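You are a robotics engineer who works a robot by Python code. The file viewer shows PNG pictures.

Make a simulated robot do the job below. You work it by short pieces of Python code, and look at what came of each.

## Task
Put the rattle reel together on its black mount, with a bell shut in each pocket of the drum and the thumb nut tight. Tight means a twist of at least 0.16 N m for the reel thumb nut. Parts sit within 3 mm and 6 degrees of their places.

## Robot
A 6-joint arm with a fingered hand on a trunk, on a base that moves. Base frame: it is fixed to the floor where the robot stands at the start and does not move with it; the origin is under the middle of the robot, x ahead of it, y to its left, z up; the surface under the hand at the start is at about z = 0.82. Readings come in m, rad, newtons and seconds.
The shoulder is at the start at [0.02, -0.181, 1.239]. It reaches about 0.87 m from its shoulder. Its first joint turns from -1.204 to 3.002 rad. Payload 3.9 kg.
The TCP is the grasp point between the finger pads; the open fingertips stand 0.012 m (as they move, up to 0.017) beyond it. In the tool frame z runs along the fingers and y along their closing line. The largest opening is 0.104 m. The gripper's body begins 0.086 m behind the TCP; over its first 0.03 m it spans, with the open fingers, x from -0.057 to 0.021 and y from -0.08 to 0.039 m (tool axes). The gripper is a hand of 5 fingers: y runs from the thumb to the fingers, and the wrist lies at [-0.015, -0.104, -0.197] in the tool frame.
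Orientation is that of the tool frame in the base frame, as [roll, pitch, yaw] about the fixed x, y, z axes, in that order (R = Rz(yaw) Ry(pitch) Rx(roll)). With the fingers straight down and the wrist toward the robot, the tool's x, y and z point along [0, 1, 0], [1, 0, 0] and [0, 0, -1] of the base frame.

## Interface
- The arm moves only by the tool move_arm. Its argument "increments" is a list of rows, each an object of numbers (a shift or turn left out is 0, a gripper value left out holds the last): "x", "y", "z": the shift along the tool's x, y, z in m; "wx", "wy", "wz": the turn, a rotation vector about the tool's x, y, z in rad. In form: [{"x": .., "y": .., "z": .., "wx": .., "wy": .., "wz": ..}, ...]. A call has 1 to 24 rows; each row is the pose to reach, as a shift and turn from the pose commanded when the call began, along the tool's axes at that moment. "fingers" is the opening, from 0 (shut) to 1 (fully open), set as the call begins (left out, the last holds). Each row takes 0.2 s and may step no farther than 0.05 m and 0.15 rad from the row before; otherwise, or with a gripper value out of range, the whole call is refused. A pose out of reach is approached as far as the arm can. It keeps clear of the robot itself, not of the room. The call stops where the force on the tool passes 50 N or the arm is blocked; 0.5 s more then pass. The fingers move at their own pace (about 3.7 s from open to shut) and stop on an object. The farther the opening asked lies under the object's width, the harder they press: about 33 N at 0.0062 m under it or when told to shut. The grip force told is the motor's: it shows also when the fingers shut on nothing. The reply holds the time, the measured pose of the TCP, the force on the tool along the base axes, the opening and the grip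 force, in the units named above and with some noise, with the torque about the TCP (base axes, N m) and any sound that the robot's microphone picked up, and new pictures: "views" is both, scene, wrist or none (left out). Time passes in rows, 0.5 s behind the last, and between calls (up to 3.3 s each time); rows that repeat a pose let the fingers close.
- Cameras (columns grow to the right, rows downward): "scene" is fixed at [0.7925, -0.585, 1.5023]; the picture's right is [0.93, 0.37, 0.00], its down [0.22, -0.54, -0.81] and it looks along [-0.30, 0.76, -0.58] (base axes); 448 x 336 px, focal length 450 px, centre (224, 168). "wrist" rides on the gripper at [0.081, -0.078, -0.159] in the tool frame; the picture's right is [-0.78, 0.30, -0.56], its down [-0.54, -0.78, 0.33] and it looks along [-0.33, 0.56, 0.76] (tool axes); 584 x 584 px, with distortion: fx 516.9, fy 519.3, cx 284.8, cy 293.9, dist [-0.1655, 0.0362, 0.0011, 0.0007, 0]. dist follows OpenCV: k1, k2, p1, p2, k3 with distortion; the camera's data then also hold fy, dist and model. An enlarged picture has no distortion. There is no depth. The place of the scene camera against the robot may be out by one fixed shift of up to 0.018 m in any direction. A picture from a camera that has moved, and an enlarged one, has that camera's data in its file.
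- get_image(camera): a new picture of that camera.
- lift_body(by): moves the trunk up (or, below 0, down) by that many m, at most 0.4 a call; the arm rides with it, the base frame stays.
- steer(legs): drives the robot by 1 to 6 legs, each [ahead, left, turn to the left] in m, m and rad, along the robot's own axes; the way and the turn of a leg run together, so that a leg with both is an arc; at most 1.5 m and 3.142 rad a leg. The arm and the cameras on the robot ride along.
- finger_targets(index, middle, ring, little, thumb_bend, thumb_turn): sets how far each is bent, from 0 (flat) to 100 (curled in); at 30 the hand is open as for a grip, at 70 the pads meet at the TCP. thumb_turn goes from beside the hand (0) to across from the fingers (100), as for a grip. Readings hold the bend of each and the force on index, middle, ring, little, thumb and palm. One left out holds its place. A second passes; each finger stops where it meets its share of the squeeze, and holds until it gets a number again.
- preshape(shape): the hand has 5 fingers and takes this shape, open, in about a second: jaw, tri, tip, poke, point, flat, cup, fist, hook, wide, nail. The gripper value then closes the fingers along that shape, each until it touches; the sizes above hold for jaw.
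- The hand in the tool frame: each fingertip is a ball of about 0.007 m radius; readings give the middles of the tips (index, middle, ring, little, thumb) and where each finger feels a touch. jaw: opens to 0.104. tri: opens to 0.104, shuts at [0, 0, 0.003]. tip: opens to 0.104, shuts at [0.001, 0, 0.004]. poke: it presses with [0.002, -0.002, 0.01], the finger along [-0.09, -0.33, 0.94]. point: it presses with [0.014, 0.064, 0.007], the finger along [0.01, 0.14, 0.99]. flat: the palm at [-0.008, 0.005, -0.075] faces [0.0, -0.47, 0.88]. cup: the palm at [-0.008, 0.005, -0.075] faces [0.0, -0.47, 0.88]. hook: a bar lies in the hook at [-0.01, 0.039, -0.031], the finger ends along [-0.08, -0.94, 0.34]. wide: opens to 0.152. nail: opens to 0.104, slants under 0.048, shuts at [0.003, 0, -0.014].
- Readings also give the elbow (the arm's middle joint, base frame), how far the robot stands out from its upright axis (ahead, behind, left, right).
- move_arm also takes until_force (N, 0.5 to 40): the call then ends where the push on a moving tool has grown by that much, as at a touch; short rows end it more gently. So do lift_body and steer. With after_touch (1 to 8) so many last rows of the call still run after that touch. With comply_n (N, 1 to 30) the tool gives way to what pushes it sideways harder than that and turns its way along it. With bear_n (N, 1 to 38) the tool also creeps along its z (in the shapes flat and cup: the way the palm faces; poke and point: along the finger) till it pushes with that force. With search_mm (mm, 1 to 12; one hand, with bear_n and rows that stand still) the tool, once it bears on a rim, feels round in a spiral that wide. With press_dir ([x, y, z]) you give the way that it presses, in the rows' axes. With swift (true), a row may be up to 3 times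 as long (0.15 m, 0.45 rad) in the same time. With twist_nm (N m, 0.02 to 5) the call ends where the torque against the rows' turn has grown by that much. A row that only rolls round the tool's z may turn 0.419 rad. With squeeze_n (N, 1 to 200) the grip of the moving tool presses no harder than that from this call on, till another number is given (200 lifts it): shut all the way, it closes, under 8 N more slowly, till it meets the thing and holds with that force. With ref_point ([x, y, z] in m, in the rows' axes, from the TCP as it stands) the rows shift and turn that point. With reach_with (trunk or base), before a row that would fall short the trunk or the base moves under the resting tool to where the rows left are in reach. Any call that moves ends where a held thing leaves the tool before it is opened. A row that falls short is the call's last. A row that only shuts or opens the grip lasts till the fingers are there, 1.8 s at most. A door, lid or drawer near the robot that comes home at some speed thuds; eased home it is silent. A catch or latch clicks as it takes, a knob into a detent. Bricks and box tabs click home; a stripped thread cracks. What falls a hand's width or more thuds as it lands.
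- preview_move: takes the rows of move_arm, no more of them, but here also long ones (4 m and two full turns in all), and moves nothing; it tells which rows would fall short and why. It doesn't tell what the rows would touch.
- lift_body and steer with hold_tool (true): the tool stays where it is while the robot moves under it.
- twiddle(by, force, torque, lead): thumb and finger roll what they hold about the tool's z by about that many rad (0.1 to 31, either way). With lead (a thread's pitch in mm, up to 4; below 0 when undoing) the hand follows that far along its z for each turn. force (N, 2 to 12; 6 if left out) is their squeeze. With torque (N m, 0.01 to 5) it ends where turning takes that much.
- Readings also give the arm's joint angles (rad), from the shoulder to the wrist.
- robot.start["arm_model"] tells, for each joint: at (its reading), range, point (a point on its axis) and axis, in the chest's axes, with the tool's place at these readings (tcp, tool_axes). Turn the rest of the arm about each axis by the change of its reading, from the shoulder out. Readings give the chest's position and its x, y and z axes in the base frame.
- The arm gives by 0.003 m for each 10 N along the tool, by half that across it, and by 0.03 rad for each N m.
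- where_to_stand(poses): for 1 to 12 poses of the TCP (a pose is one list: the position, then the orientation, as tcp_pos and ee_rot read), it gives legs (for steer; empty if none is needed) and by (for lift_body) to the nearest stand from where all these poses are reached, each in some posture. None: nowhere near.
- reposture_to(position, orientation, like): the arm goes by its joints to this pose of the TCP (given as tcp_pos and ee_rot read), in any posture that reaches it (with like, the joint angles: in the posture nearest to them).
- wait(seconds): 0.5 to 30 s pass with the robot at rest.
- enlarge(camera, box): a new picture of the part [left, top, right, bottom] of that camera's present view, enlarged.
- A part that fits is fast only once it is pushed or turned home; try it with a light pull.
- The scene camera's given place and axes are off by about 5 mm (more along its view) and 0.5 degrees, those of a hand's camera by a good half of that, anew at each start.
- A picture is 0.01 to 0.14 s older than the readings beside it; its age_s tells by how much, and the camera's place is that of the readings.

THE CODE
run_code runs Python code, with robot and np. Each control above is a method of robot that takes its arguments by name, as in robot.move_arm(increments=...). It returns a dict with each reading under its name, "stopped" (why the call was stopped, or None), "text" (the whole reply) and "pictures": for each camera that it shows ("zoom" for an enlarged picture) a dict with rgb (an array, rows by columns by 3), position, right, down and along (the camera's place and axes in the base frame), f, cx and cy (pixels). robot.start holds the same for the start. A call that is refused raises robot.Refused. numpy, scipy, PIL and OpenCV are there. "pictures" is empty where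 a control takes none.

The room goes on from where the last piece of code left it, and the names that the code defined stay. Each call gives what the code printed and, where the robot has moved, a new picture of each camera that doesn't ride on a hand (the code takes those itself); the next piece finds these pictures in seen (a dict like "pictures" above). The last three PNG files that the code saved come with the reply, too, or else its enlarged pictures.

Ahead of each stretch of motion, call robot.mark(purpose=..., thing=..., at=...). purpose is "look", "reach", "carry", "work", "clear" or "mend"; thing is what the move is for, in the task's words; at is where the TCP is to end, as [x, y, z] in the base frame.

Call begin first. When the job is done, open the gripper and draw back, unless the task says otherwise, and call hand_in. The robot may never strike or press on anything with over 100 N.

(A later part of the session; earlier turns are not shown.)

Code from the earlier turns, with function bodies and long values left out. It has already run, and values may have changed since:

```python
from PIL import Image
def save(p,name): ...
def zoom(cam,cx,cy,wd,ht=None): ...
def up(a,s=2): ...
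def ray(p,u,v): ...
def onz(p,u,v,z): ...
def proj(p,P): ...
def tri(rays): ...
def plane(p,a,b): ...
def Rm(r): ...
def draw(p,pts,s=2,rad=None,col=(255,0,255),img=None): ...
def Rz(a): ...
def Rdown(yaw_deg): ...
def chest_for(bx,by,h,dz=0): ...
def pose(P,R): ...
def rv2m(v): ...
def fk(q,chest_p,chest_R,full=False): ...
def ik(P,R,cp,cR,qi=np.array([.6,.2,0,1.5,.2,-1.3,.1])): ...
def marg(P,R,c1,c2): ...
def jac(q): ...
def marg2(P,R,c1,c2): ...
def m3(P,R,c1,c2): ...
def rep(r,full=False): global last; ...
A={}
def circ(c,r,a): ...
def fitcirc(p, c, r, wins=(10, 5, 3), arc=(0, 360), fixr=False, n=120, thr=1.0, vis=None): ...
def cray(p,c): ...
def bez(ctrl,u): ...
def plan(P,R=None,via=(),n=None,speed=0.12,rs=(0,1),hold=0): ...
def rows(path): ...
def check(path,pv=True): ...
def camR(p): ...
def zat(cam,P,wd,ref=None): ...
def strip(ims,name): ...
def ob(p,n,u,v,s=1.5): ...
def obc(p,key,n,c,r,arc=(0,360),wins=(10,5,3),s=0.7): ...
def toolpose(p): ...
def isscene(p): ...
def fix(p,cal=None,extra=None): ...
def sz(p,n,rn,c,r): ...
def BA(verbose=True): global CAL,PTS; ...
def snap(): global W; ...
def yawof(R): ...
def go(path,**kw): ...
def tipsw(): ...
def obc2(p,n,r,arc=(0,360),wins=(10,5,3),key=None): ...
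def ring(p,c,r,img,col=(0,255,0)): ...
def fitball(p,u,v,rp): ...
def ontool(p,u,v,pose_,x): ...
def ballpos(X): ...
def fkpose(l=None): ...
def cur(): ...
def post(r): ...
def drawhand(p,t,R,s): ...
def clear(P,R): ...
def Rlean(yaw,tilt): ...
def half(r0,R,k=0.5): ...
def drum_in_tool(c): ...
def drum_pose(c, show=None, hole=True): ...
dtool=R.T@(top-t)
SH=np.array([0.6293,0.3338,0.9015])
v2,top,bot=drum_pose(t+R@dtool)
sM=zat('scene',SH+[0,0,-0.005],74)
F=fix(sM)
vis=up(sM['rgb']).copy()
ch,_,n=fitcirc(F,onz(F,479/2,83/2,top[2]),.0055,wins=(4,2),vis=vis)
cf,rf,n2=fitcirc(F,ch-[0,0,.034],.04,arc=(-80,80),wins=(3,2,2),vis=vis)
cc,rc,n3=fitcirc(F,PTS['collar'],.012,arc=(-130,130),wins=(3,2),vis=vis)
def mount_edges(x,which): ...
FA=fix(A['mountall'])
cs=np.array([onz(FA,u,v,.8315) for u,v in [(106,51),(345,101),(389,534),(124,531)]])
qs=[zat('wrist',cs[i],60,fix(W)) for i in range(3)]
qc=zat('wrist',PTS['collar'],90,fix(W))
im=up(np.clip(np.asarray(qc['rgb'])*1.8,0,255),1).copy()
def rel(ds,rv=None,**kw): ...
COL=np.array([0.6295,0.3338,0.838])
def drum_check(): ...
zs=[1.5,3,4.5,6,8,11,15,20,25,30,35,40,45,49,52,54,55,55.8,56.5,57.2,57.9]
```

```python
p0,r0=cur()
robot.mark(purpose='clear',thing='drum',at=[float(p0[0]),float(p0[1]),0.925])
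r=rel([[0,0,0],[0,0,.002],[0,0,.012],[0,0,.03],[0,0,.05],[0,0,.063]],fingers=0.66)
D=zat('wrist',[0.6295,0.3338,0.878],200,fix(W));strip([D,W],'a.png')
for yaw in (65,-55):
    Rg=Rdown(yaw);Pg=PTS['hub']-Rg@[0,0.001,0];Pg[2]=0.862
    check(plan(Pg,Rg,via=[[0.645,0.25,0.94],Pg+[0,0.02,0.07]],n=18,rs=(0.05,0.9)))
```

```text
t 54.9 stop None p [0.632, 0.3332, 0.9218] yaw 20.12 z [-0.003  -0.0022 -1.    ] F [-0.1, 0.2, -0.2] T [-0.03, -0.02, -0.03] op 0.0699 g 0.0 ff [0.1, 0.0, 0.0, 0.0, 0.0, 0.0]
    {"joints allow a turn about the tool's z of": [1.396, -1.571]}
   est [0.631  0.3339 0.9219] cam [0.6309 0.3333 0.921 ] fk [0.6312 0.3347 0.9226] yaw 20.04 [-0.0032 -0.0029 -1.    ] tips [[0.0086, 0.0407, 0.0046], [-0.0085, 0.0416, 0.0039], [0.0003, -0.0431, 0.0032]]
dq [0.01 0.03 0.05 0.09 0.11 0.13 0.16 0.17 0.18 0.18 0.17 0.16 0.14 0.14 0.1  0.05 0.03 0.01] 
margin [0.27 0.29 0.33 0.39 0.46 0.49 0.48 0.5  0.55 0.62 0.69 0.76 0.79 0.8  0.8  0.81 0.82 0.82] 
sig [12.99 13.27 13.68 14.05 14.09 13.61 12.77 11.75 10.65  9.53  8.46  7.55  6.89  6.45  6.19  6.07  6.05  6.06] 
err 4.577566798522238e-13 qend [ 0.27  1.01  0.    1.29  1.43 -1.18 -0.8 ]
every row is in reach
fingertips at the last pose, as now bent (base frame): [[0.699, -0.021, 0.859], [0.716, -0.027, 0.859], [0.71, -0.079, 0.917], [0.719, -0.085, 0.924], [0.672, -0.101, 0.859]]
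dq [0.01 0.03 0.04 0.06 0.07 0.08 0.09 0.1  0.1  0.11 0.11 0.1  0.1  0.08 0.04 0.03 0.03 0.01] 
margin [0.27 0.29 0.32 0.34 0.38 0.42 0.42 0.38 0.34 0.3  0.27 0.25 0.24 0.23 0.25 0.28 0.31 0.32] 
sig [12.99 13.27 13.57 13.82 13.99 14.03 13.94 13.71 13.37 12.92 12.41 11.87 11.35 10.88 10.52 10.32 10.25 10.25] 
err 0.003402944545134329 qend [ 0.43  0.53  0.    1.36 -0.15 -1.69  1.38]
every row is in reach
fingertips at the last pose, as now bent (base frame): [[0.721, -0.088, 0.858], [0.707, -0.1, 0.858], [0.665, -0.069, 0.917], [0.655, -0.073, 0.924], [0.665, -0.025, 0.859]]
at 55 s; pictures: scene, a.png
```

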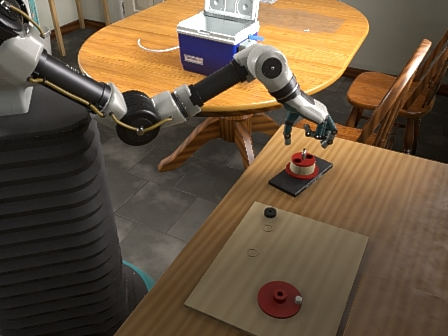

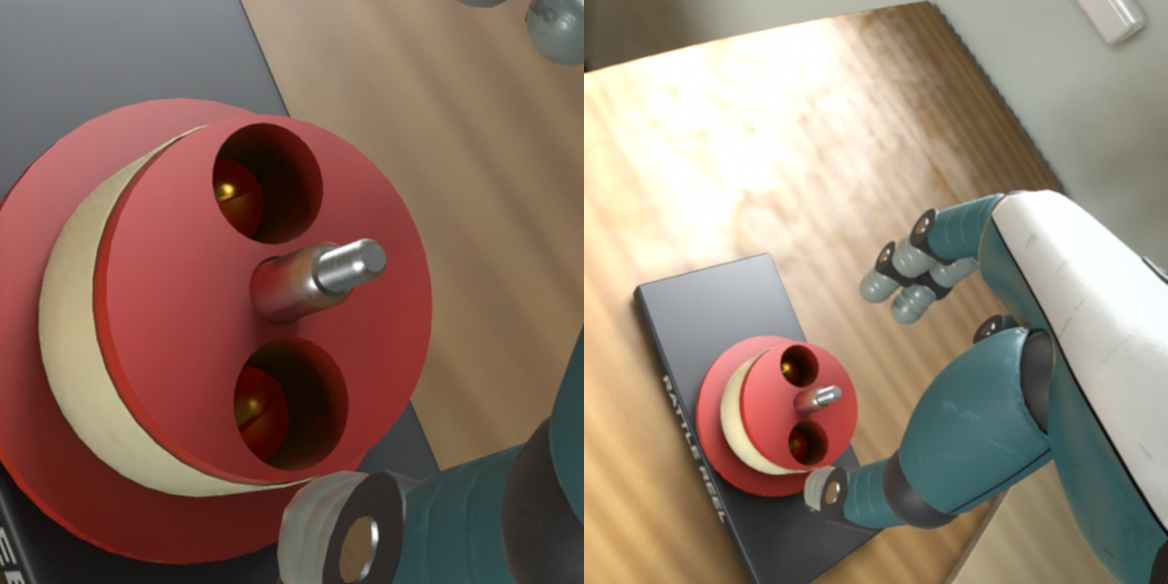

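```python
FD=fix(D);cD,rD,n=fitcirc(FD,[0.6295,0.3338,0.872],.029,wins=(8,4,2));print('drum top wrist',cD,rD,n,'by size',FD['position']+(cD-FD['position'])*.02905/rD)
print('tip ray',onz(FD,373,258,.9015))
sD=zat('scene',[0.6295,0.3338,0.872],64);print('scene',fitcirc(fix(sD),[0.6295,0.3338,0.872],.029,arc=(90,270),wins=(3,2)))
Rg=Rdown(-55);Ph=PTS['hub']-Rg@[0,0.0005,0];Pg=Ph.copy();Pg[2]=0.860
robot.mark(purpose='reach',thing='reel side plate',at=[float(Ph[0]),float(Ph[1]),0.846])
r=go(plan(Pg,Rg,via=[[0.645,0.25,0.94],Pg+[0,0.02,0.07]],n=17,rs=(0.05,0.9),hold=1),fingers=0.36)
def plate_pose(c,wins=(14,6,3)):
    q=zat('wrist',np.array(c)-[0,0,0.008],260,fix(snap()));vis=np.asarray(q['rgb']).astype(np.uint8).copy();F=fix(q);o=F['position'];t,R=toolpose(W)
    q2=zat('wrist',c,100,fix(W));vis2=np.asarray(q2['rgb']).astype(np.uint8).copy();F2=fix(q2)
    c1_,r1_,n1=fitcirc(F,c,.0055,wins=wins,vis=vis);c1_,r1_,n1=fitcirc(F2,c1_,r1_,wins=(5,3),vis=vis2)
    c2_,r2_,n2=fitcirc(F2,c1_,.012*r1_/.0055,wins=(5,3,3),vis=vis2,thr=.3);top=o+(c1_-o)*.012/r2_
    c3_,r3_,n3=fitcirc(F,top-[0,0,.017],.04,arc=(-75,75),wins=(6,4,2),vis=vis)
    print('hub top',top,n1,n2,'r %.5f %.5f'%(r1_,r2_),'tool',R.T@(top-t),'at z',R.T@(c1_-t),'| disc-top',c3_-top,'r %.4f'%r3_,n3)
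    return [vis,vis2],top
v,top=plate_pose(PTS['hub']);strip(v,'a.png')
```

```text
drum top wrist [0.6291 0.3336 0.872 ] 0.028919319679418118 111/120 by size [0.6296 0.3334 0.8711]
tip ray [0.6289 0.3338 0.9015]
scene (array([0.6297, 0.3339, 0.872 ]), np.float64(0.029045116370927264), '47/60')
t 58.7 stop None p [0.6895, -0.0598, 0.8597] yaw -54.99 z [ 0.0034  0.0004 -1.    ] F [-0.8, 0.7, -0.5] T [0.0, 0.01, 0.02] op 0.0382 g 0.0 ff [0.1, 0.0, 0.1, 0.1, 0.0, 0.1]
    {"joints allow a turn about the tool's z of": [1.047, -2.618]}
   est [ 0.6888 -0.06    0.86  ] cam [ 0.6898 -0.0595  0.8596] fk [ 0.6881 -0.0608  0.8605] yaw -54.98 [ 0.0037  0.001  -1.    ] tips [[0.0085, 0.0261, 0.0039], [-0.0098, 0.0256, 0.0042], [0.0001, -0.027, 0.0029]]
hub top [ 0.6894 -0.0594  0.8453] 120/120 114/120 r 0.00555 0.01201 tool [-0.0003 -0.0004  0.0144] at z [-0.0004 -0.0003  0.0146] | disc-top [-0.    -0.    -0.017] r 0.0400 46/50
at 59 s; pictures: scene, a.png
```

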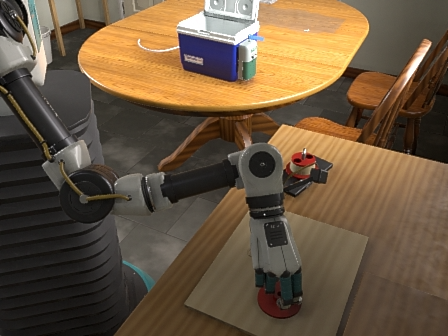

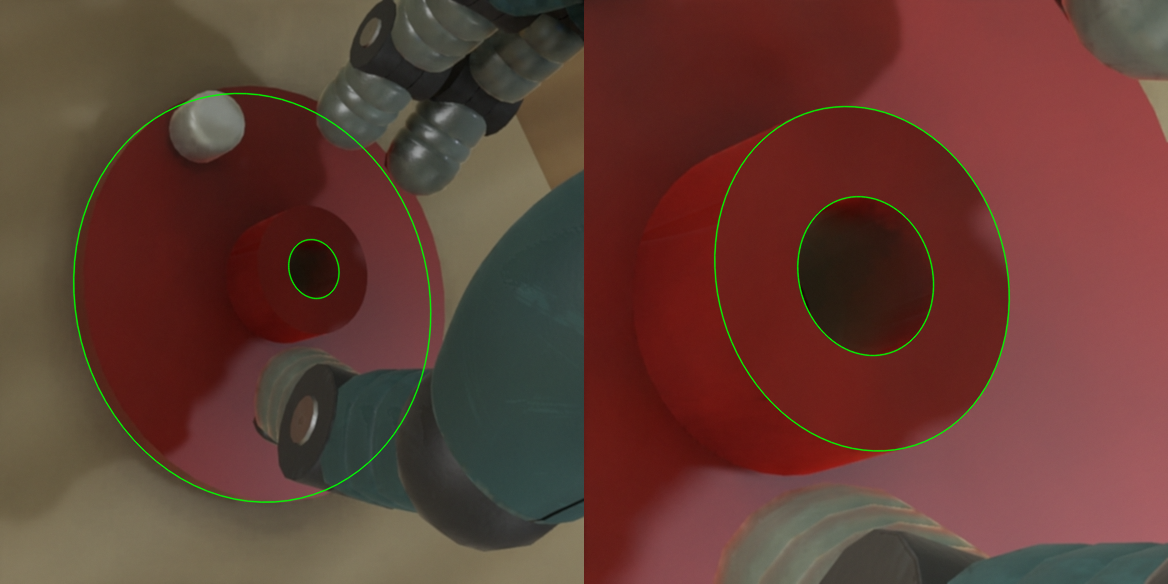

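```python
r=rel([[0,0,-z/1000] for z in (3,7,10.5,12.5,13.3,13.9,14.3)],until_force=2.5)
r=post(robot.move_arm(increments=[dict(z=0.0)]*3,fingers=0.0,squeeze_n=4.5))
v,top=plate_pose(PTS['hub']);strip(v,'a.png');t,R=toolpose(W);htool=R.T@(top-t)
```

```text
t 60.3 stop None p [0.6911, -0.0606, 0.8453] yaw -54.99 z [ 0.0034  0.0004 -1.    ] F [-0.2, -0.8, 0.4] T [-0.01, -0.01, 0.02] op 0.0382 g 0.0 ff [0.0, 0.0, 0.1, 0.0, 0.0, 0.0]
    {"joints allow a turn about the tool's z of": [1.047, -2.618]}
   est [ 0.6897 -0.0599  0.846 ] cam [ 0.6897 -0.0595  0.8457] fk [ 0.6892 -0.0602  0.8466] yaw -55.02 [ 0.0031  0.0003 -1.    ] tips [[0.0085, 0.0261, 0.0039], [-0.0098, 0.0256, 0.0042], [0.0001, -0.027, 0.0029]]
t 62.1 stop None p [0.6911, -0.0606, 0.8453] yaw -54.99 z [ 0.0034  0.0004 -1.    ] F [0.1, -0.3, 0.4] T [0.01, -0.02, 0.0] op 0.018 g 2.9 ff [1.5, 2.2, 0.1, 0.1, 3.3, 0.0]
    {'mean force': [0.12, -0.05, -0.02], 'touch': [[0.0048, 0.0089, 0.004], [-0.0064, 0.0096, 0.0039], None, None, [-0.0024, -0.0123, 0.0027]], "joints allow a turn about the tool's z of": [1.047, -2.618]}
   est [ 0.6897 -0.0599  0.846 ] cam [ 0.6896 -0.0595  0.8457] fk [ 0.6892 -0.0603  0.8466] yaw -55.02 [ 0.0031  0.0004 -1.    ] tips [[0.0078, 0.0149, 0.0036], [-0.0091, 0.0154, 0.0046], [0.0006, -0.0178, 0.0033]]
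hub top [ 0.6876 -0.0603  0.8456] 111/120 92/120 r 0.00556 0.01204 tool [-0.002  -0.0005  0.0001] at z [-0.0023 -0.0002  0.0006] | disc-top [-0.     -0.0001 -0.017 ] r 0.0400 46/50
at 62 s; pictures: scene, a.png
```

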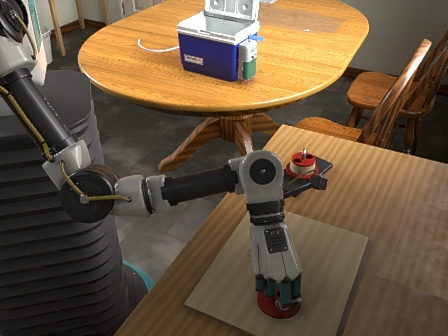

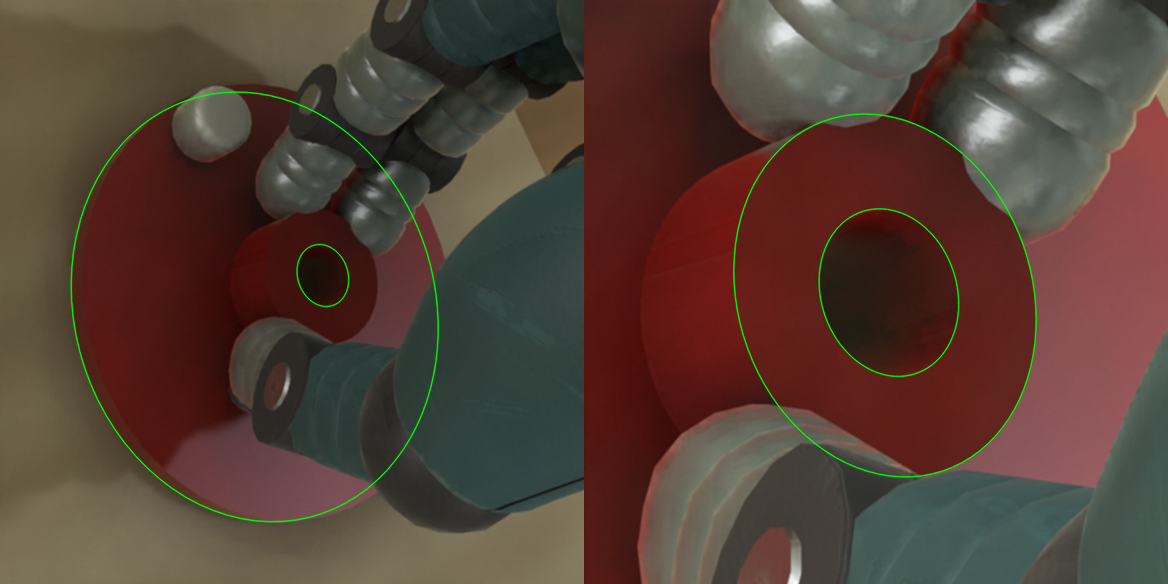

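```python
SH=np.array([0.6296,0.3337,0.9015])
Rg=Rdown(-9);Pg=SH+[0.0005,0,0.017+0.009]-Rg@htool
robot.mark(purpose='carry',thing='reel side plate',at=[float(Pg[0]),float(Pg[1]),0.889])
p0,_=cur();path=plan(Pg,Rg,via=[p0+[0,0,0.07],Pg+[0.01,-0.06,0.03]],n=17,rs=(0.1,0.9),hold=1)
print(np.array([p for p,_ in path])[[0,1,2,3,8,11,12,13,14]])
r=go(path)
def plate_check():
    t,R=toolpose(snap());v,top=plate_pose(t+R@htool)
    sM=zat('scene',SH+[0,0,-0.015],64);F=fix(sM);vis=up(sM['rgb']).copy();e=cur()[0]+(top-t)
    cf,rf,n2=fitcirc(F,e-[0,0,.017],.04,arc=(-85,85),wins=(5,2,2),vis=vis)
    print('scene disc-shaft',cf-SH,rf,n2,'est',e-[0,0,.017]-SH)
    q=zat('wrist',[SH[0],SH[1],0.85],220,fix(W));vq=np.asarray(q['rgb']).astype(np.uint8).copy()
    c3,r3,n3=fitcirc(fix(q),[SH[0],SH[1],0.838],.04,arc=(-70,70),wins=(6,3,2),vis=vq,fixr=True);print('wrist: drum flange',c3,n3,'hub - flange',top-c3)
    strip(v+[vq],'a.png');Image.fromarray(vis).save('b.png')
plate_check()
```

```text
[[ 0.6896 -0.0595  0.8502]
 [ 0.6889 -0.0546  0.8611]
 [ 0.687  -0.0412  0.8741]
 [ 0.6839 -0.0202  0.8864]
 [ 0.6597  0.1447  0.9288]
 [ 0.6443  0.2487  0.9373]
 [ 0.6399  0.2777  0.9372]
 [ 0.6362  0.3019  0.9355]
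 [ 0.6334  0.3203  0.9326]]
t 66.2 stop None p [0.6289, 0.3344, 0.9271] yaw -8.75 z [-0.0029  0.0045 -1.    ] F [0.6, 0.0, -0.5] T [0.01, 0.02, 0.02] op 0.0165 g 4.1 ff [0.9, 2.4, 0.0, 0.0, 3.1, 0.1]
    {'touch': [[0.0052, 0.0093, 0.0041], [-0.0081, 0.0101, 0.0047], None, None, [-0.003, -0.0124, 0.0026]], "joints allow a turn about the tool's z of": [0.873, -2.094]}
   est [0.6296 0.3346 0.9276] cam [0.6301 0.3358 0.928 ] fk [0.6302 0.334  0.9278] yaw -8.74 [-0.0025  0.0043 -1.    ] tips [[0.0089, 0.0123, 0.0041], [-0.0088, 0.0146, 0.004], [0.0006, -0.0178, 0.0033]]
hub top [0.6294 0.3338 0.9277] 120/120 61/120 r 0.00549 0.01198 tool [-0.002  -0.0004  0.0003] at z [-0.0019 -0.0005  0.0001] | disc-top [-0.0003 -0.0003 -0.017 ] r 0.0400 46/50
scene disc-shaft [ 0.0002 -0.0007  0.0088] 0.040866190280352925 42/56 est [-0.0007 -0.001   0.0088]
wrist: drum flange [0.6305 0.3334 0.838 ] 43/46 hub - flange [-0.0011  0.0004  0.0897]
at 66 s; pictures: scene, a.png, b.png
```

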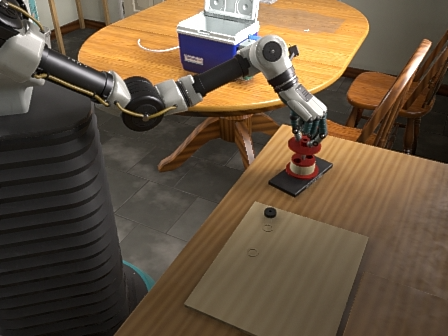

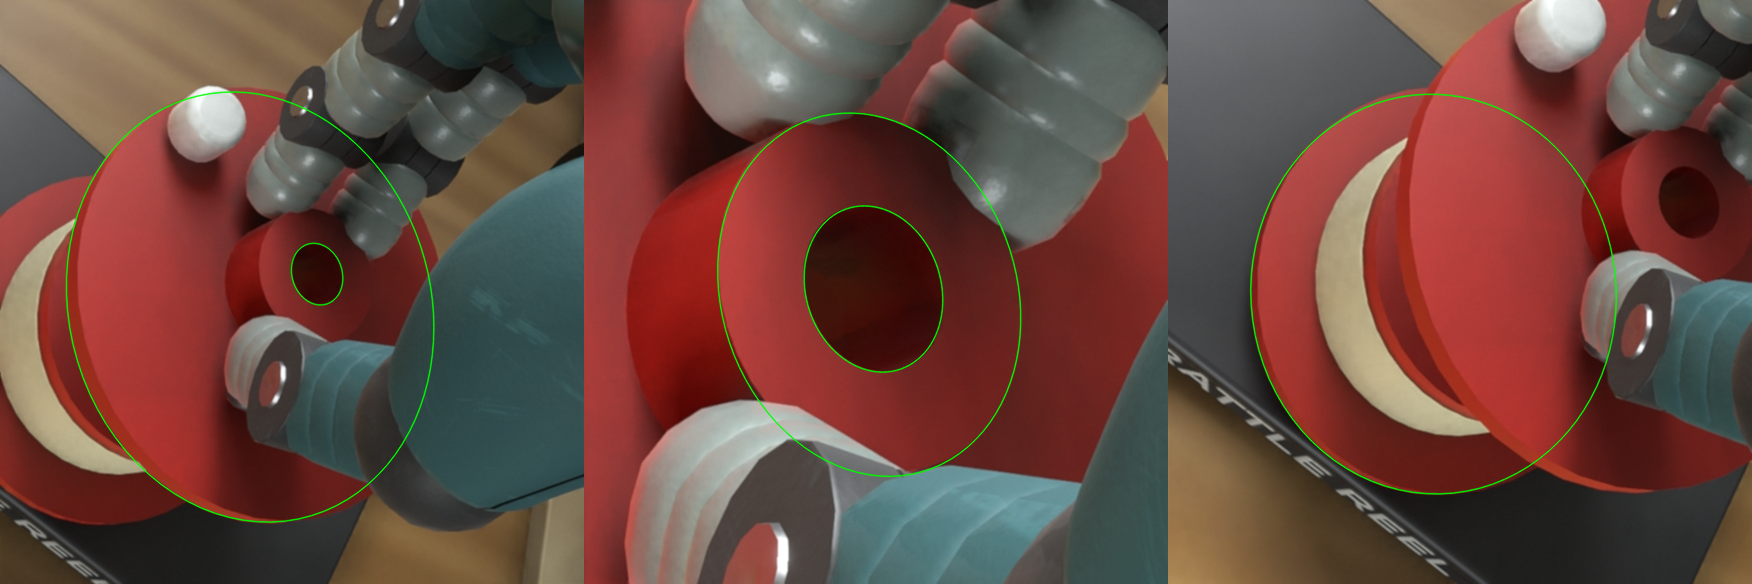

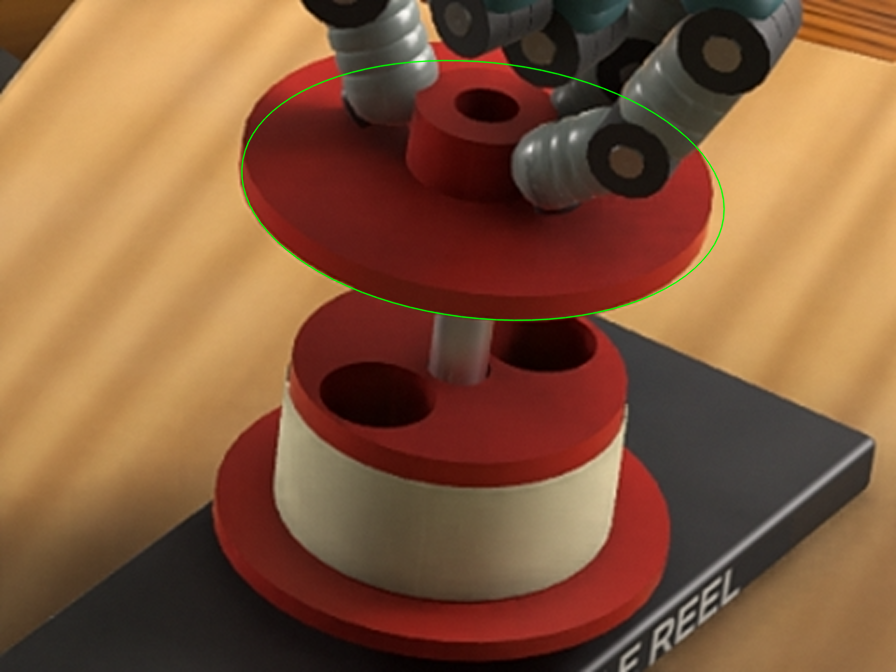

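```python
sM=zat('scene',SH+[0,0,-0.015],64);F=fix(sM);print(fitcirc(F,onz(F,487/2,104/2,.9274),.0055,wins=(3,2))[0]-SH)
zs=[2,5,9,13,17,19.5,21,22.5,24,27,31,34.5,36.5,37.7,38.5,39.2,39.9]
r=rel([[.0009,-.0001,-z/1000] for z in zs],until_force=2.5)
print(cur()[0]+cur()[1]@htool)
g1=zoom('wrist',250,380,260);strip([g1,W],'a.png');Image.fromarray(up(zat('scene',SH+[0,0,-0.025],64)['rgb'])).save('b.png')
```

```text
[-0.0003 -0.0023  0.0259]
t 70.4 stop stopped in row 17: the force on the tool changed by as much as was asked; the commanded pose now lies on the row's line, as far along as the tool got p [0.6317, 0.3355, 0.8895] yaw -8.75 z [-0.0029  0.0045 -1.    ] F [-0.8, -0.1, 0.6] T [-0.03, 0.02, 0.0] op 0.0172 g 4.1 ff [1.1, 3.9, 0.0, 0.0, 4.3, 0.0]
    {'touch': [[0.0036, 0.0088, 0.0042], [-0.0077, 0.0099, 0.0039], None, None, [-0.0022, -0.0136, 0.0026]], "joints allow a turn about the tool's z of": [0.698, -2.094], 'stopped in row 17': "the force on the tool changed by as much as was asked; the commanded pose now lies on the row's line, as far along as the tool got"}
   est [0.6305 0.3355 0.89  ] cam [0.6302 0.3362 0.8906] fk [0.6306 0.335  0.8902] yaw -8.77 [-0.0032  0.0043 -1.    ] tips [[0.0074, 0.0129, 0.0041], [-0.0088, 0.0146, 0.004], [-0.0009, -0.0181, 0.0026]]
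[0.6297 0.3336 0.89  ]
at 70 s; pictures: scene, a.png, b.png
```

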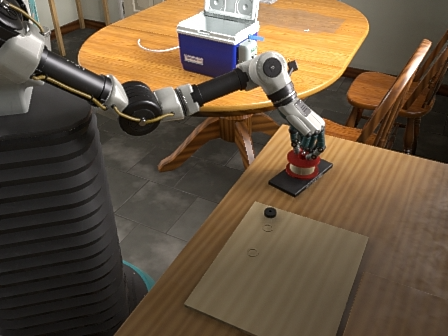

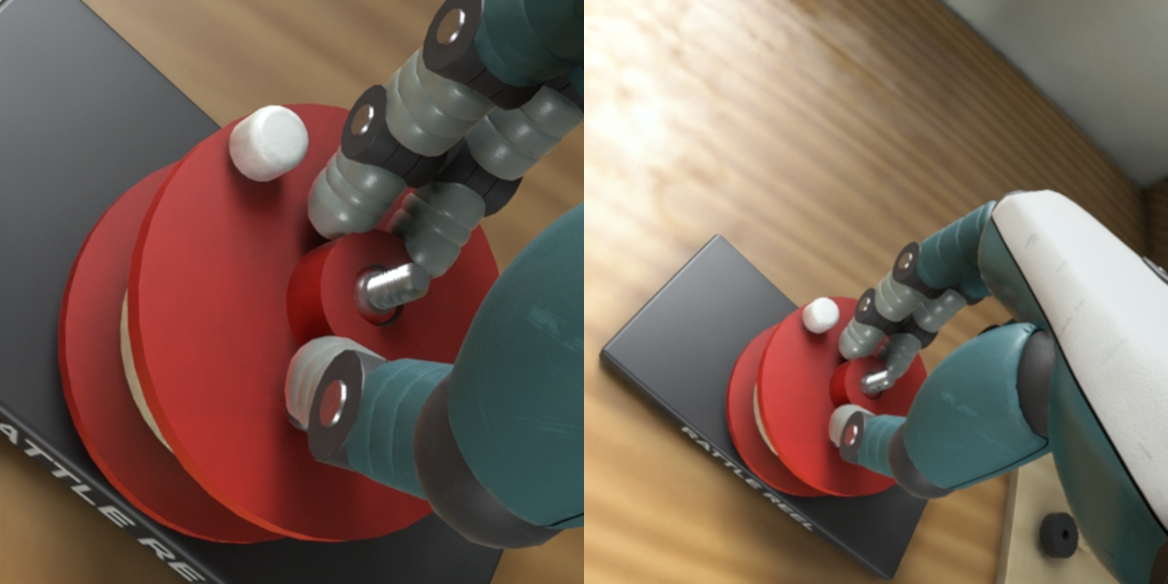

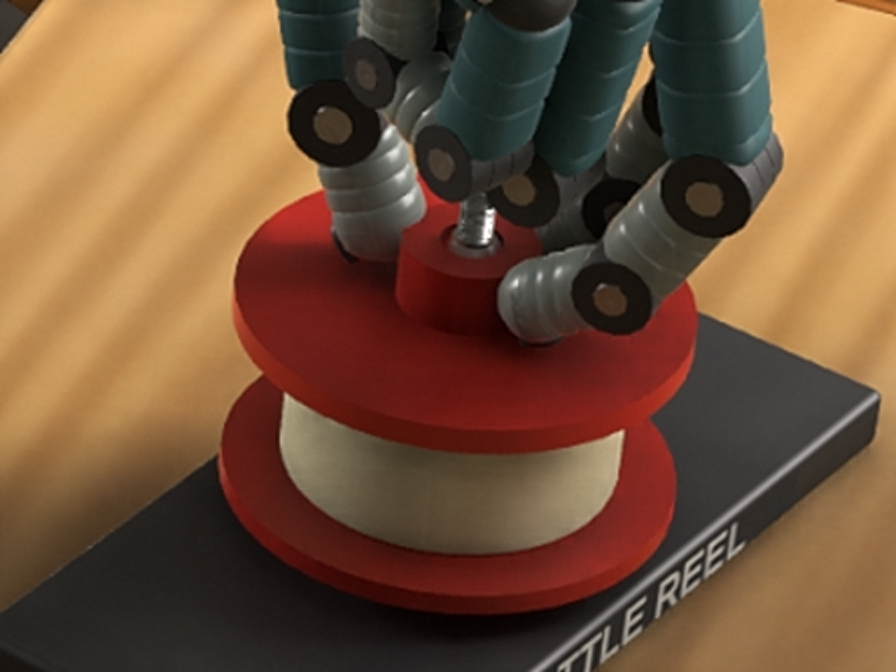

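```python
p0,r0=cur()
robot.mark(purpose='clear',thing='reel side plate',at=[float(p0[0]),float(p0[1]),0.928])
r=rel([[0,0,0],[0,0,.001],[0,0,.010],[0,0,.026],[0,0,.038]],fingers=0.34)
E=zat('wrist',[0.6296,0.3337,0.893],100,fix(W));vE=np.asarray(E['rgb']).astype(np.uint8).copy();FE=fix(E)
c,rr,n=fitcirc(FE,[0.6296,0.3337,0.889],.012,wins=(20,8,3),vis=vE,thr=.3);print('hub',c,rr,n)
sE=zat('scene',[0.6296,0.3337,0.875],64);vs_=up(sE['rgb']).copy()
print('disc top scene',fitcirc(fix(sE),[0.6296,0.3337,0.877],.04,arc=(90,270),wins=(3,2),vis=vs_))
N0=zat('wrist',PTS['nut'],70,fix(W))
strip([vE,N0],'a.png');Image.fromarray(vs_).save('b.png')
```

```text
t 72.6 stop None p [0.6308, 0.3354, 0.9282] yaw -8.75 z [-0.001   0.0042 -1.    ] F [-1.5, 0.5, -0.7] T [-0.02, 0.02, -0.02] op 0.0357 g 0.1 ff [0.0, 0.1, 0.0, 0.0, 0.1, 0.0]
    {"joints allow a turn about the tool's z of": [0.873, -2.094]}
   est [0.6305 0.3353 0.9279] cam [0.6308 0.3359 0.9278] fk [0.6306 0.3347 0.928 ] yaw -8.75 [-0.0014  0.0048 -1.    ] tips [[0.0082, 0.0244, 0.0035], [-0.0085, 0.0252, 0.004], [-0.0003, -0.026, 0.0032]]
hub [0.6299 0.3328 0.889 ] 0.012028182687754628 106/120
disc top scene (array([0.6292, 0.3337, 0.877 ]), np.float64(0.0400172148251971), '52/60')
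at 73 s; pictures: scene, a.png, b.png
```

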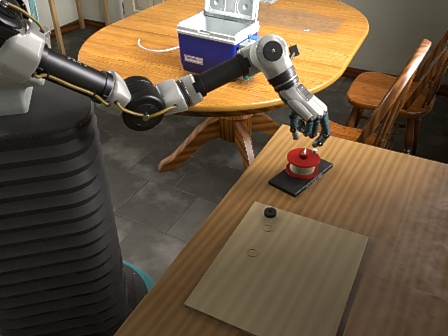

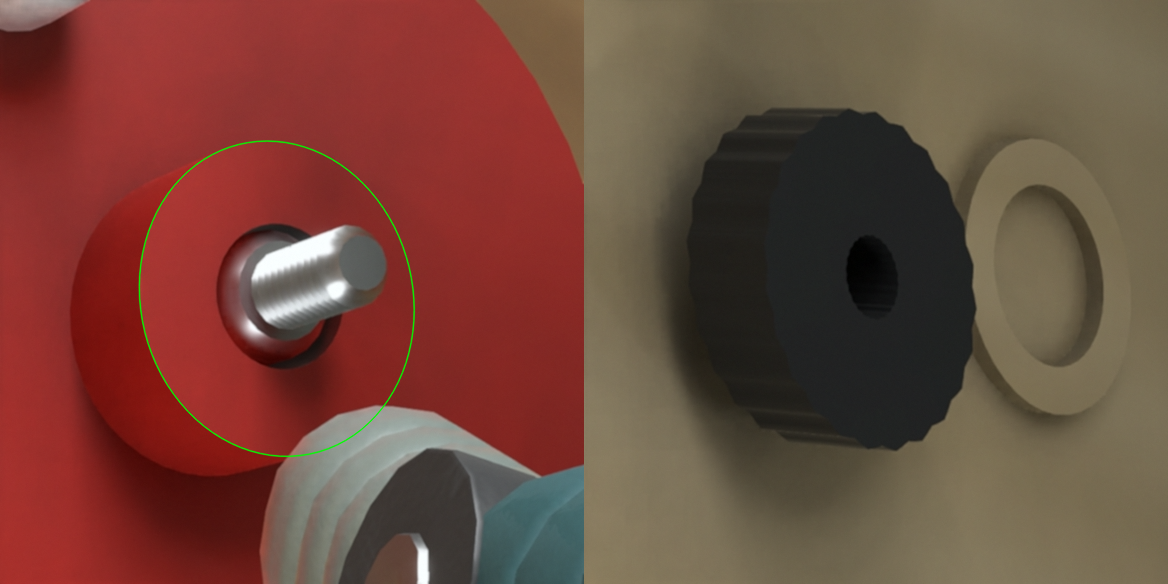

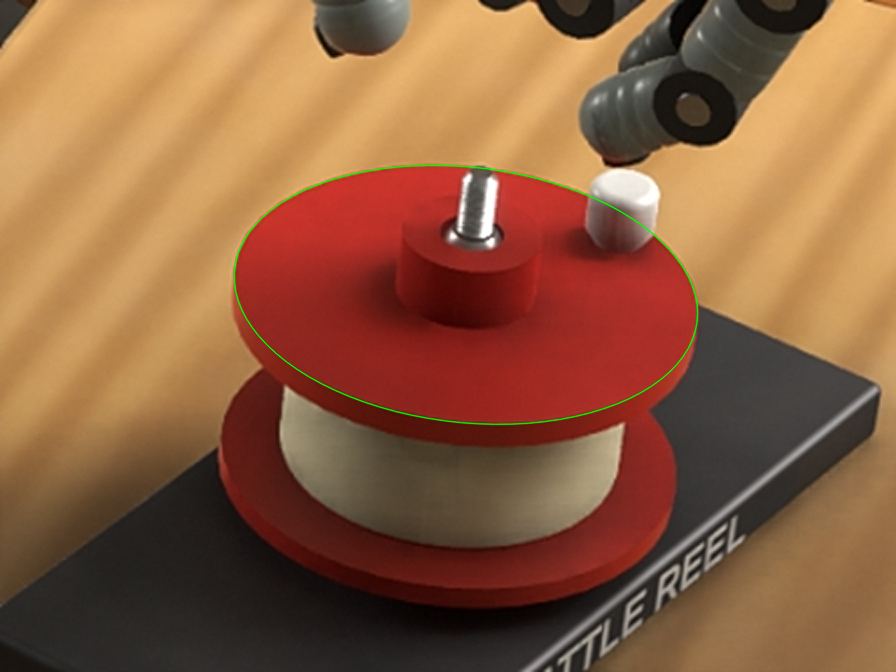

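```python
print('stud tip',onz(FE,363,262,.9015)-c)
Rg=Rdown(32);Pn=PTS['nut']-Rg@[-0.0007,0.0,0];Pg=Pn.copy();Pg[2]=0.856
robot.mark(purpose='reach',thing='reel thumb nut',at=[float(Pn[0]),float(Pn[1]),0.841])
r=go(plan(Pg,Rg,via=[[0.622,0.26,0.94],Pg+[0,0.01,0.06]],n=12,rs=(0.05,0.9),hold=1),fingers=0.37)
def nut_pose(c,wins=(25,8,4),Rn=None):
    q=zat('wrist',c,110,fix(snap()));vis=np.clip(np.asarray(q['rgb'])*1.3,0,255).astype(np.uint8).copy();F=fix(q);o=F['position'];t,R=toolpose(W)
    c1_,r1_,n1=fitcirc(F,c,.003,wins=wins,vis=vis,thr=.3)
    c2_,r2_,n2=fitcirc(F,c1_,.0128,wins=(6,4,4),vis=vis,thr=.3)
    top=c1_ if Rn is None else o+(c1_-o)*Rn/r2_
    print('nut top',top,n1,n2,'rim c',c2_,'r %.5f %.5f'%(r1_,r2_),'tool',R.T@(top-t),'at z',R.T@(c1_-t))
    return vis,top
v,top=nut_pose(PTS['nut']);strip([v,W],'a.png')
```

```text
stud tip [0.0004 0.0001 0.0125]
t 75.5 stop None p [0.6039, 0.1508, 0.8576] yaw 31.87 z [-0.0018 -0.0058 -1.    ] F [0.3, 0.3, 0.0] T [-0.03, 0.02, 0.01] op 0.039 g 0.0 ff [0.0, 0.1, 0.1, 0.1, 0.0, 0.1]
    {"joints allow a turn about the tool's z of": [1.92, -1.745]}
   est [0.6027 0.1517 0.8572] cam [0.6024 0.15   0.857 ] fk [0.6028 0.1531 0.8573] yaw 31.87 [-0.0017 -0.0052 -1.    ] tips [[0.0081, 0.0255, 0.0042], [-0.0073, 0.026, 0.0046], [-0.0001, -0.027, 0.0026]]
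nut top [0.6047 0.1488 0.8423] 120/120 41/120 rim c [0.6051 0.1486 0.8423] r 0.00334 0.01316 tool [-0.0022  0.0013  0.0148] at z [-0.0022  0.0013  0.0148]
at 76 s; pictures: scene, a.png
```

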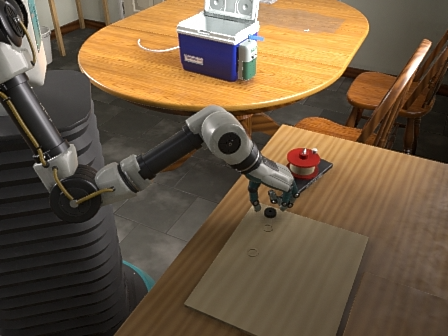

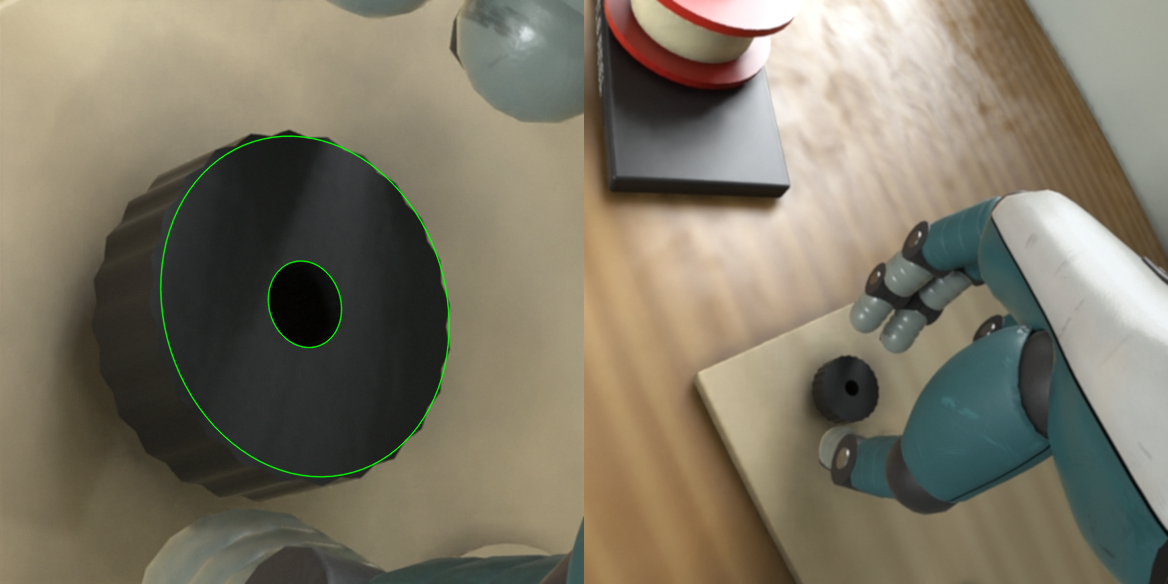

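```python
r=post(robot.move_arm(increments=[dict(x=-0.0008*k,y=0.001*k,z=z/1000) for k,z in [(.5,3),(1,8),(1,12.5),(1,14.7),(1,15.6)]],until_force=2.5))
v0,top=nut_pose(PTS['nut']);print(cur()[0][2]-PTS['nut'][2])
dz=float(np.clip(cur()[0][2]-0.8411,-0.001,0.0015))
r=post(robot.move_arm(increments=[dict(z=dz)]*4,fingers=0.0,squeeze_n=5))
v,top=nut_pose(PTS['nut']);strip([v0,v],'a.png')
```

```text
t 76.8 stop None p [0.6053, 0.1501, 0.8415] yaw 31.87 z [-0.0018 -0.0058 -1.    ] F [0.6, -0.6, 0.2] T [0.03, 0.02, 0.01] op 0.039 g 0.1 ff [0.1, 0.1, 0.0, 0.0, 0.0, 0.0]
    {"joints allow a turn about the tool's z of": [2.094, -1.92]}
   est [0.6044 0.1512 0.8404] cam [0.6042 0.1515 0.8408] fk [0.6046 0.1517 0.8399] yaw 31.86 [-0.0023 -0.0049 -1.    ] tips [[0.0081, 0.0255, 0.0042], [-0.0073, 0.026, 0.0046], [-0.0001, -0.027, 0.0026]]
nut top [0.6044 0.1505 0.8423] 120/120 28/120 rim c [0.6042 0.1506 0.8423] r 0.00334 0.01291 tool [-0.001  -0.0004 -0.0015] at z [-0.001  -0.0004 -0.0015]
-0.0018551964122730524
t 79.0 stop None p [0.6063, 0.1499, 0.8413] yaw 31.87 z [-0.0018 -0.0058 -1.    ] F [0.1, 0.1, 0.7] T [0.0, 0.01, 0.02] op 0.0196 g 3.9 ff [1.7, 3.1, 0.0, 0.0, 4.2, 0.1]
    {'mean force': [-0.06, -0.16, 0.07], 'touch': [[0.0046, 0.0115, 0.0039], [-0.0067, 0.0111, 0.0043], None, None, [0.0009, -0.0135, 0.0036]], "joints allow a turn about the tool's z of": [2.094, -1.92]}
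   est [0.605  0.151  0.8411] cam [0.6052 0.1507 0.8421] fk [0.6048 0.1518 0.8407] yaw 31.81 [-0.0015 -0.0044 -1.    ] tips [[0.0081, 0.0171, 0.0037], [-0.0087, 0.0159, 0.0043], [0.0008, -0.0198, 0.0027]]
nut top [0.6061 0.1503 0.8423] 120/120 41/120 rim c [0.6065 0.1504 0.8423] r 0.00335 0.01296 tool [-0.0009  0.0005 -0.0002] at z [-0.0009  0.0005 -0.0002]
at 79 s; pictures: scene, a.png
```

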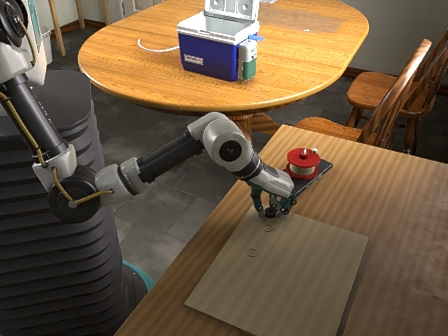

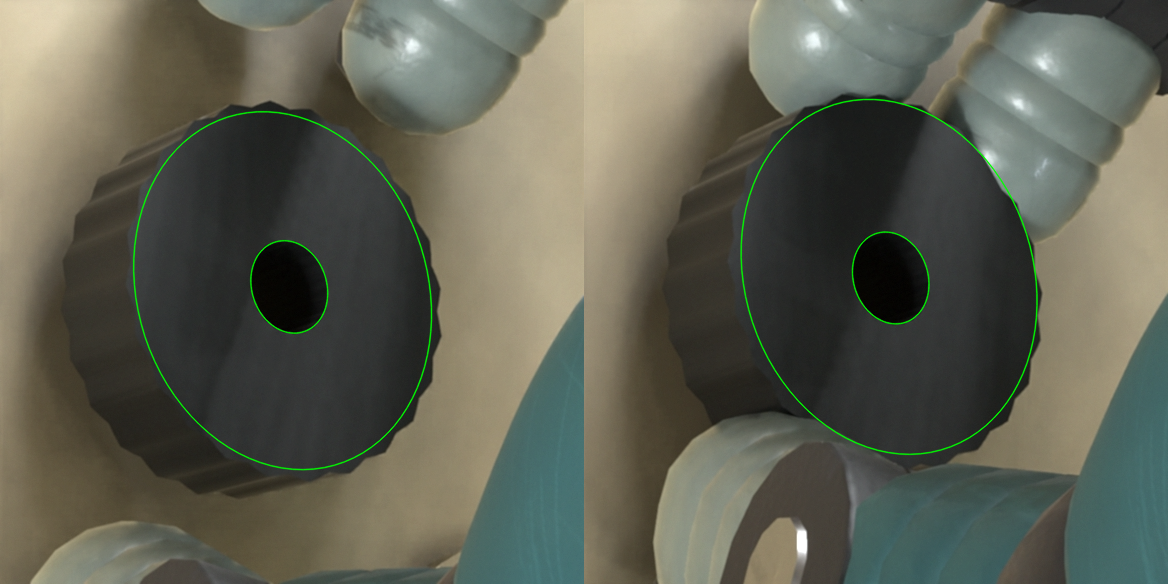

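```python
ntool=np.array([-0.0005,0.0001,-0.001])
Rg=Rdown(65);Pg=SH+[0,0,0.014+0.005]-Rg@ntool
robot.mark(purpose='carry',thing='reel thumb nut',at=[float(Pg[0]),float(Pg[1]),0.913])
p0,_=cur();path=plan(Pg,Rg,via=[p0+[0,0,0.08],Pg+[-0.005,-0.04,0.035]],n=13,rs=(0.1,0.9),hold=1)
print(np.array([p for p,_ in path])[6:]);check(path,False)
r=go(path)
def nut_check():
    t,R=toolpose(snap());v,top=nut_pose(t+R@ntool,wins=(12,6,3))
    q=zat('wrist',[SH[0],SH[1],0.88],240,fix(W));vq=np.asarray(q['rgb']).astype(np.uint8).copy();F=fix(q)
    c3,r3,n3=fitcirc(F,[SH[0],SH[1],0.872],.04,arc=(-80,80),wins=(6,3,2),vis=vq);print('wrist disc',c3,r3,n3)
    q2=zat('wrist',[SH[0],SH[1],0.90],110,fix(W));v2=np.asarray(q2['rgb']).astype(np.uint8).copy();F=fix(q2)
    try:
        c4,r4,n4=fitcirc(F,c3+[0,0,.017],.012,arc=(-100,100),wins=(8,4,3),vis=v2,thr=.3,fixr=True);print('wrist hub',c4,n4,'nut-hub',top-c4)
    except Exception as ex: print(ex)
    sM=zat('scene',SH,40);F=fix(sM);vis=up(sM['rgb']).copy();e=cur()[0]+(top-t);print('est nut-SH',e-SH)
    ring(sM,np.r_[SH[:2],e[2]],.0135,vis);ring(sM,np.r_[SH[:2],e[2]],.0033,vis)
    strip([v,vq,v2],'a.png');Image.fromarray(vis).save('b.png');return sM,q2
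sM,q2=nut_check()
```

```text
[[0.6163 0.2357 0.9261]
 [0.6196 0.261  0.9316]
 [0.6228 0.2848 0.9333]
 [0.6255 0.3055 0.9316]
 [0.6275 0.3213 0.9271]
 [0.6287 0.3308 0.9219]
 [0.6291 0.3338 0.9195]
 [0.6291 0.3338 0.9195]]
dq [0.01 0.03 0.04 0.06 0.07 0.08 0.09 0.08 0.09 0.09 0.07 0.04 0.02 0.  ] 
margin [0.65 0.62 0.57 0.53 0.48 0.45 0.43 0.43 0.44 0.46 0.47 0.45 0.44 0.44] 
sig [12.21 11.97 11.72 11.61 11.8  12.27 12.91 13.53 13.48 12.77 12.17 11.81 11.68 11.68] 
err 0.0017482452369815171 qend [ 0.79  0.04  0.    1.3   0.33 -1.48 -0.45]
t 82.0 stop None p [0.6317, 0.3337, 0.9203] yaw 64.93 z [ 0.0042  0.002  -1.    ] F [-0.2, -0.4, 0.2] T [0.03, 0.01, 0.0] op 0.0212 g 5.1 ff [2.0, 3.5, 0.0, 0.1, 5.0, 0.0]
    {'touch': [[0.0057, 0.0137, 0.0038], [-0.0069, 0.0121, 0.0045], None, None, [0.0022, -0.0131, 0.0038]], "joints allow a turn about the tool's z of": [2.094, -0.873]}
   est [0.6302 0.3349 0.9199] cam [0.6302 0.3337 0.9208] fk [0.6298 0.3364 0.9194] yaw 64.86 [ 0.0034  0.0021 -1.    ] tips [[0.009, 0.0172, 0.0034], [-0.0077, 0.0155, 0.0038], [0.0008, -0.0198, 0.0027]]
nut top [0.6308 0.3341 0.9218] 120/120 27/120 rim c [0.6312 0.3342 0.9218] r 0.00330 0.01302 tool [-0.0004  0.0006 -0.001 ] at z [-0.0004  0.0006 -0.001 ]
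wrist disc [0.6309 0.3336 0.872 ] 0.0402860978659705 51/53
wrist hub [0.6308 0.3337 0.889 ] 56/66 nut-hub [0.0001 0.0004 0.0328]
est nut-SH [0.0012 0.0016 0.0194]
at 82 s; pictures: scene, a.png, b.png
```

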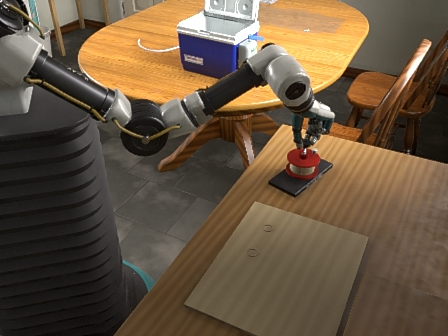

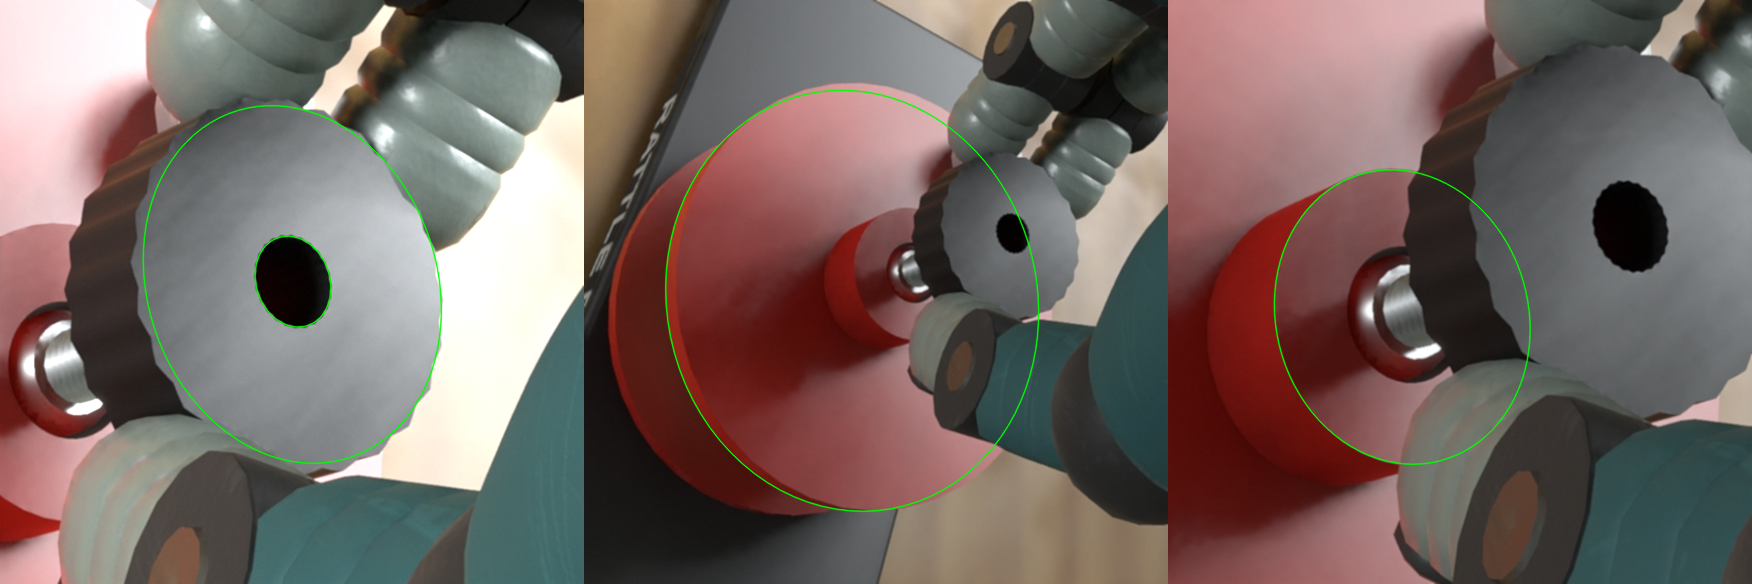

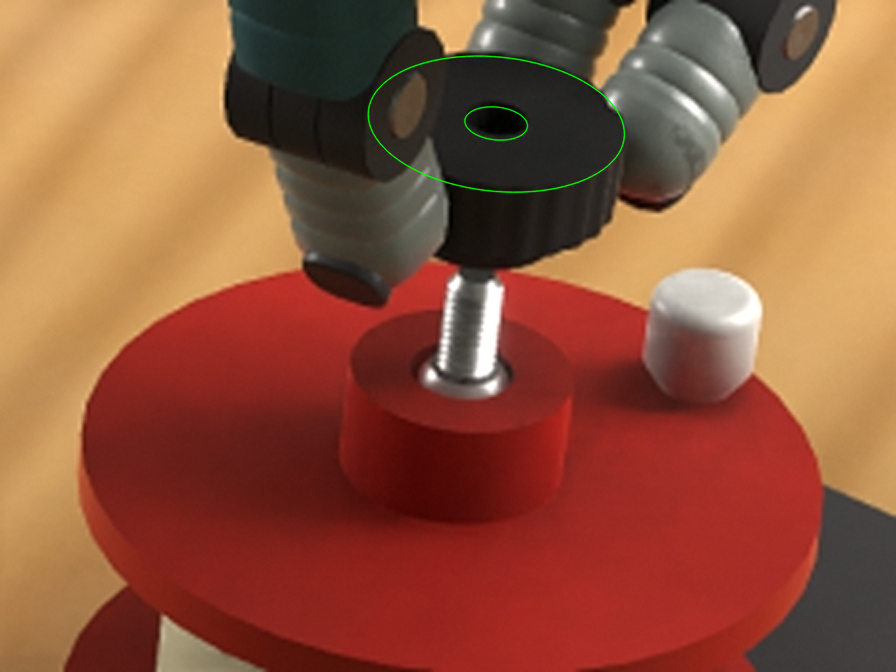

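```python
zs=[1.5,3.5,5,5.7,6.3,6.9,7.5,8.1,8.7,9.3,9.9,10.5]
r=rel([[-.0001,-.0003,-z/1000] for z in zs],until_force=2.5);print(r['text'][-250:])
sM,q2=nut_check()
```

```text
t 84.6 stop None p [0.63, 0.333, 0.9092] yaw 64.93 z [ 0.0061  0.0011 -1.    ] F [-0.4, 0.3, 0.1] T [-0.01, 0.0, -0.03] op 0.0198 g 5.3 ff [1.6, 3.5, 0.0, 0.1, 4.6, 0.0]
    {'touch': [[0.0061, 0.0115, 0.0041], [-0.0067, 0.0116, 0.0039], None, None, [0.0008, -0.013, 0.0034]], "joints allow a turn about the tool's z of": [2.094, -0.873]}
   est [0.6296 0.3343 0.9093] cam [0.6299 0.3333 0.909 ] fk [0.6296 0.3358 0.9097] yaw 64.86 [ 0.0047  0.0023 -1.    ] tips [[0.009, 0.0172, 0.0034], [-0.0077, 0.0155, 0.0038], [0.0, -0.0186, 0.0032]]
t (down, up): [-0.343, 0.114]
robot x, y, heading: [-0.0026, 0.1095, 0.636]
stands out: [0.698, 0.32, 0.286, 0.303]
chest position: [-0.0152, 0.0959, 1.2394]
chest axes: [[0.8023, 0.5957, -0.0376], [-0.5961, 0.8029, 0.0021], [0.0315, 0.0208, 0.9993]]
nut top [0.6304 0.3332 0.91  ] 120/120 32/120 rim c [0.6302 0.3332 0.91  ] r 0.00332 0.01283 tool [-0.0005  0.0002 -0.001 ] at z [-0.0005  0.0002 -0.001 ]
wrist disc [0.6301 0.3332 0.872 ] 0.0399456093655242 43/53
wrist hub [0.6301 0.3333 0.889 ] 53/66 nut-hub [ 0.0003 -0.0001  0.021 ]
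est nut-SH [0.0005 0.0005 0.0088]
at 85 s; pictures: scene, a.png, b.png
```

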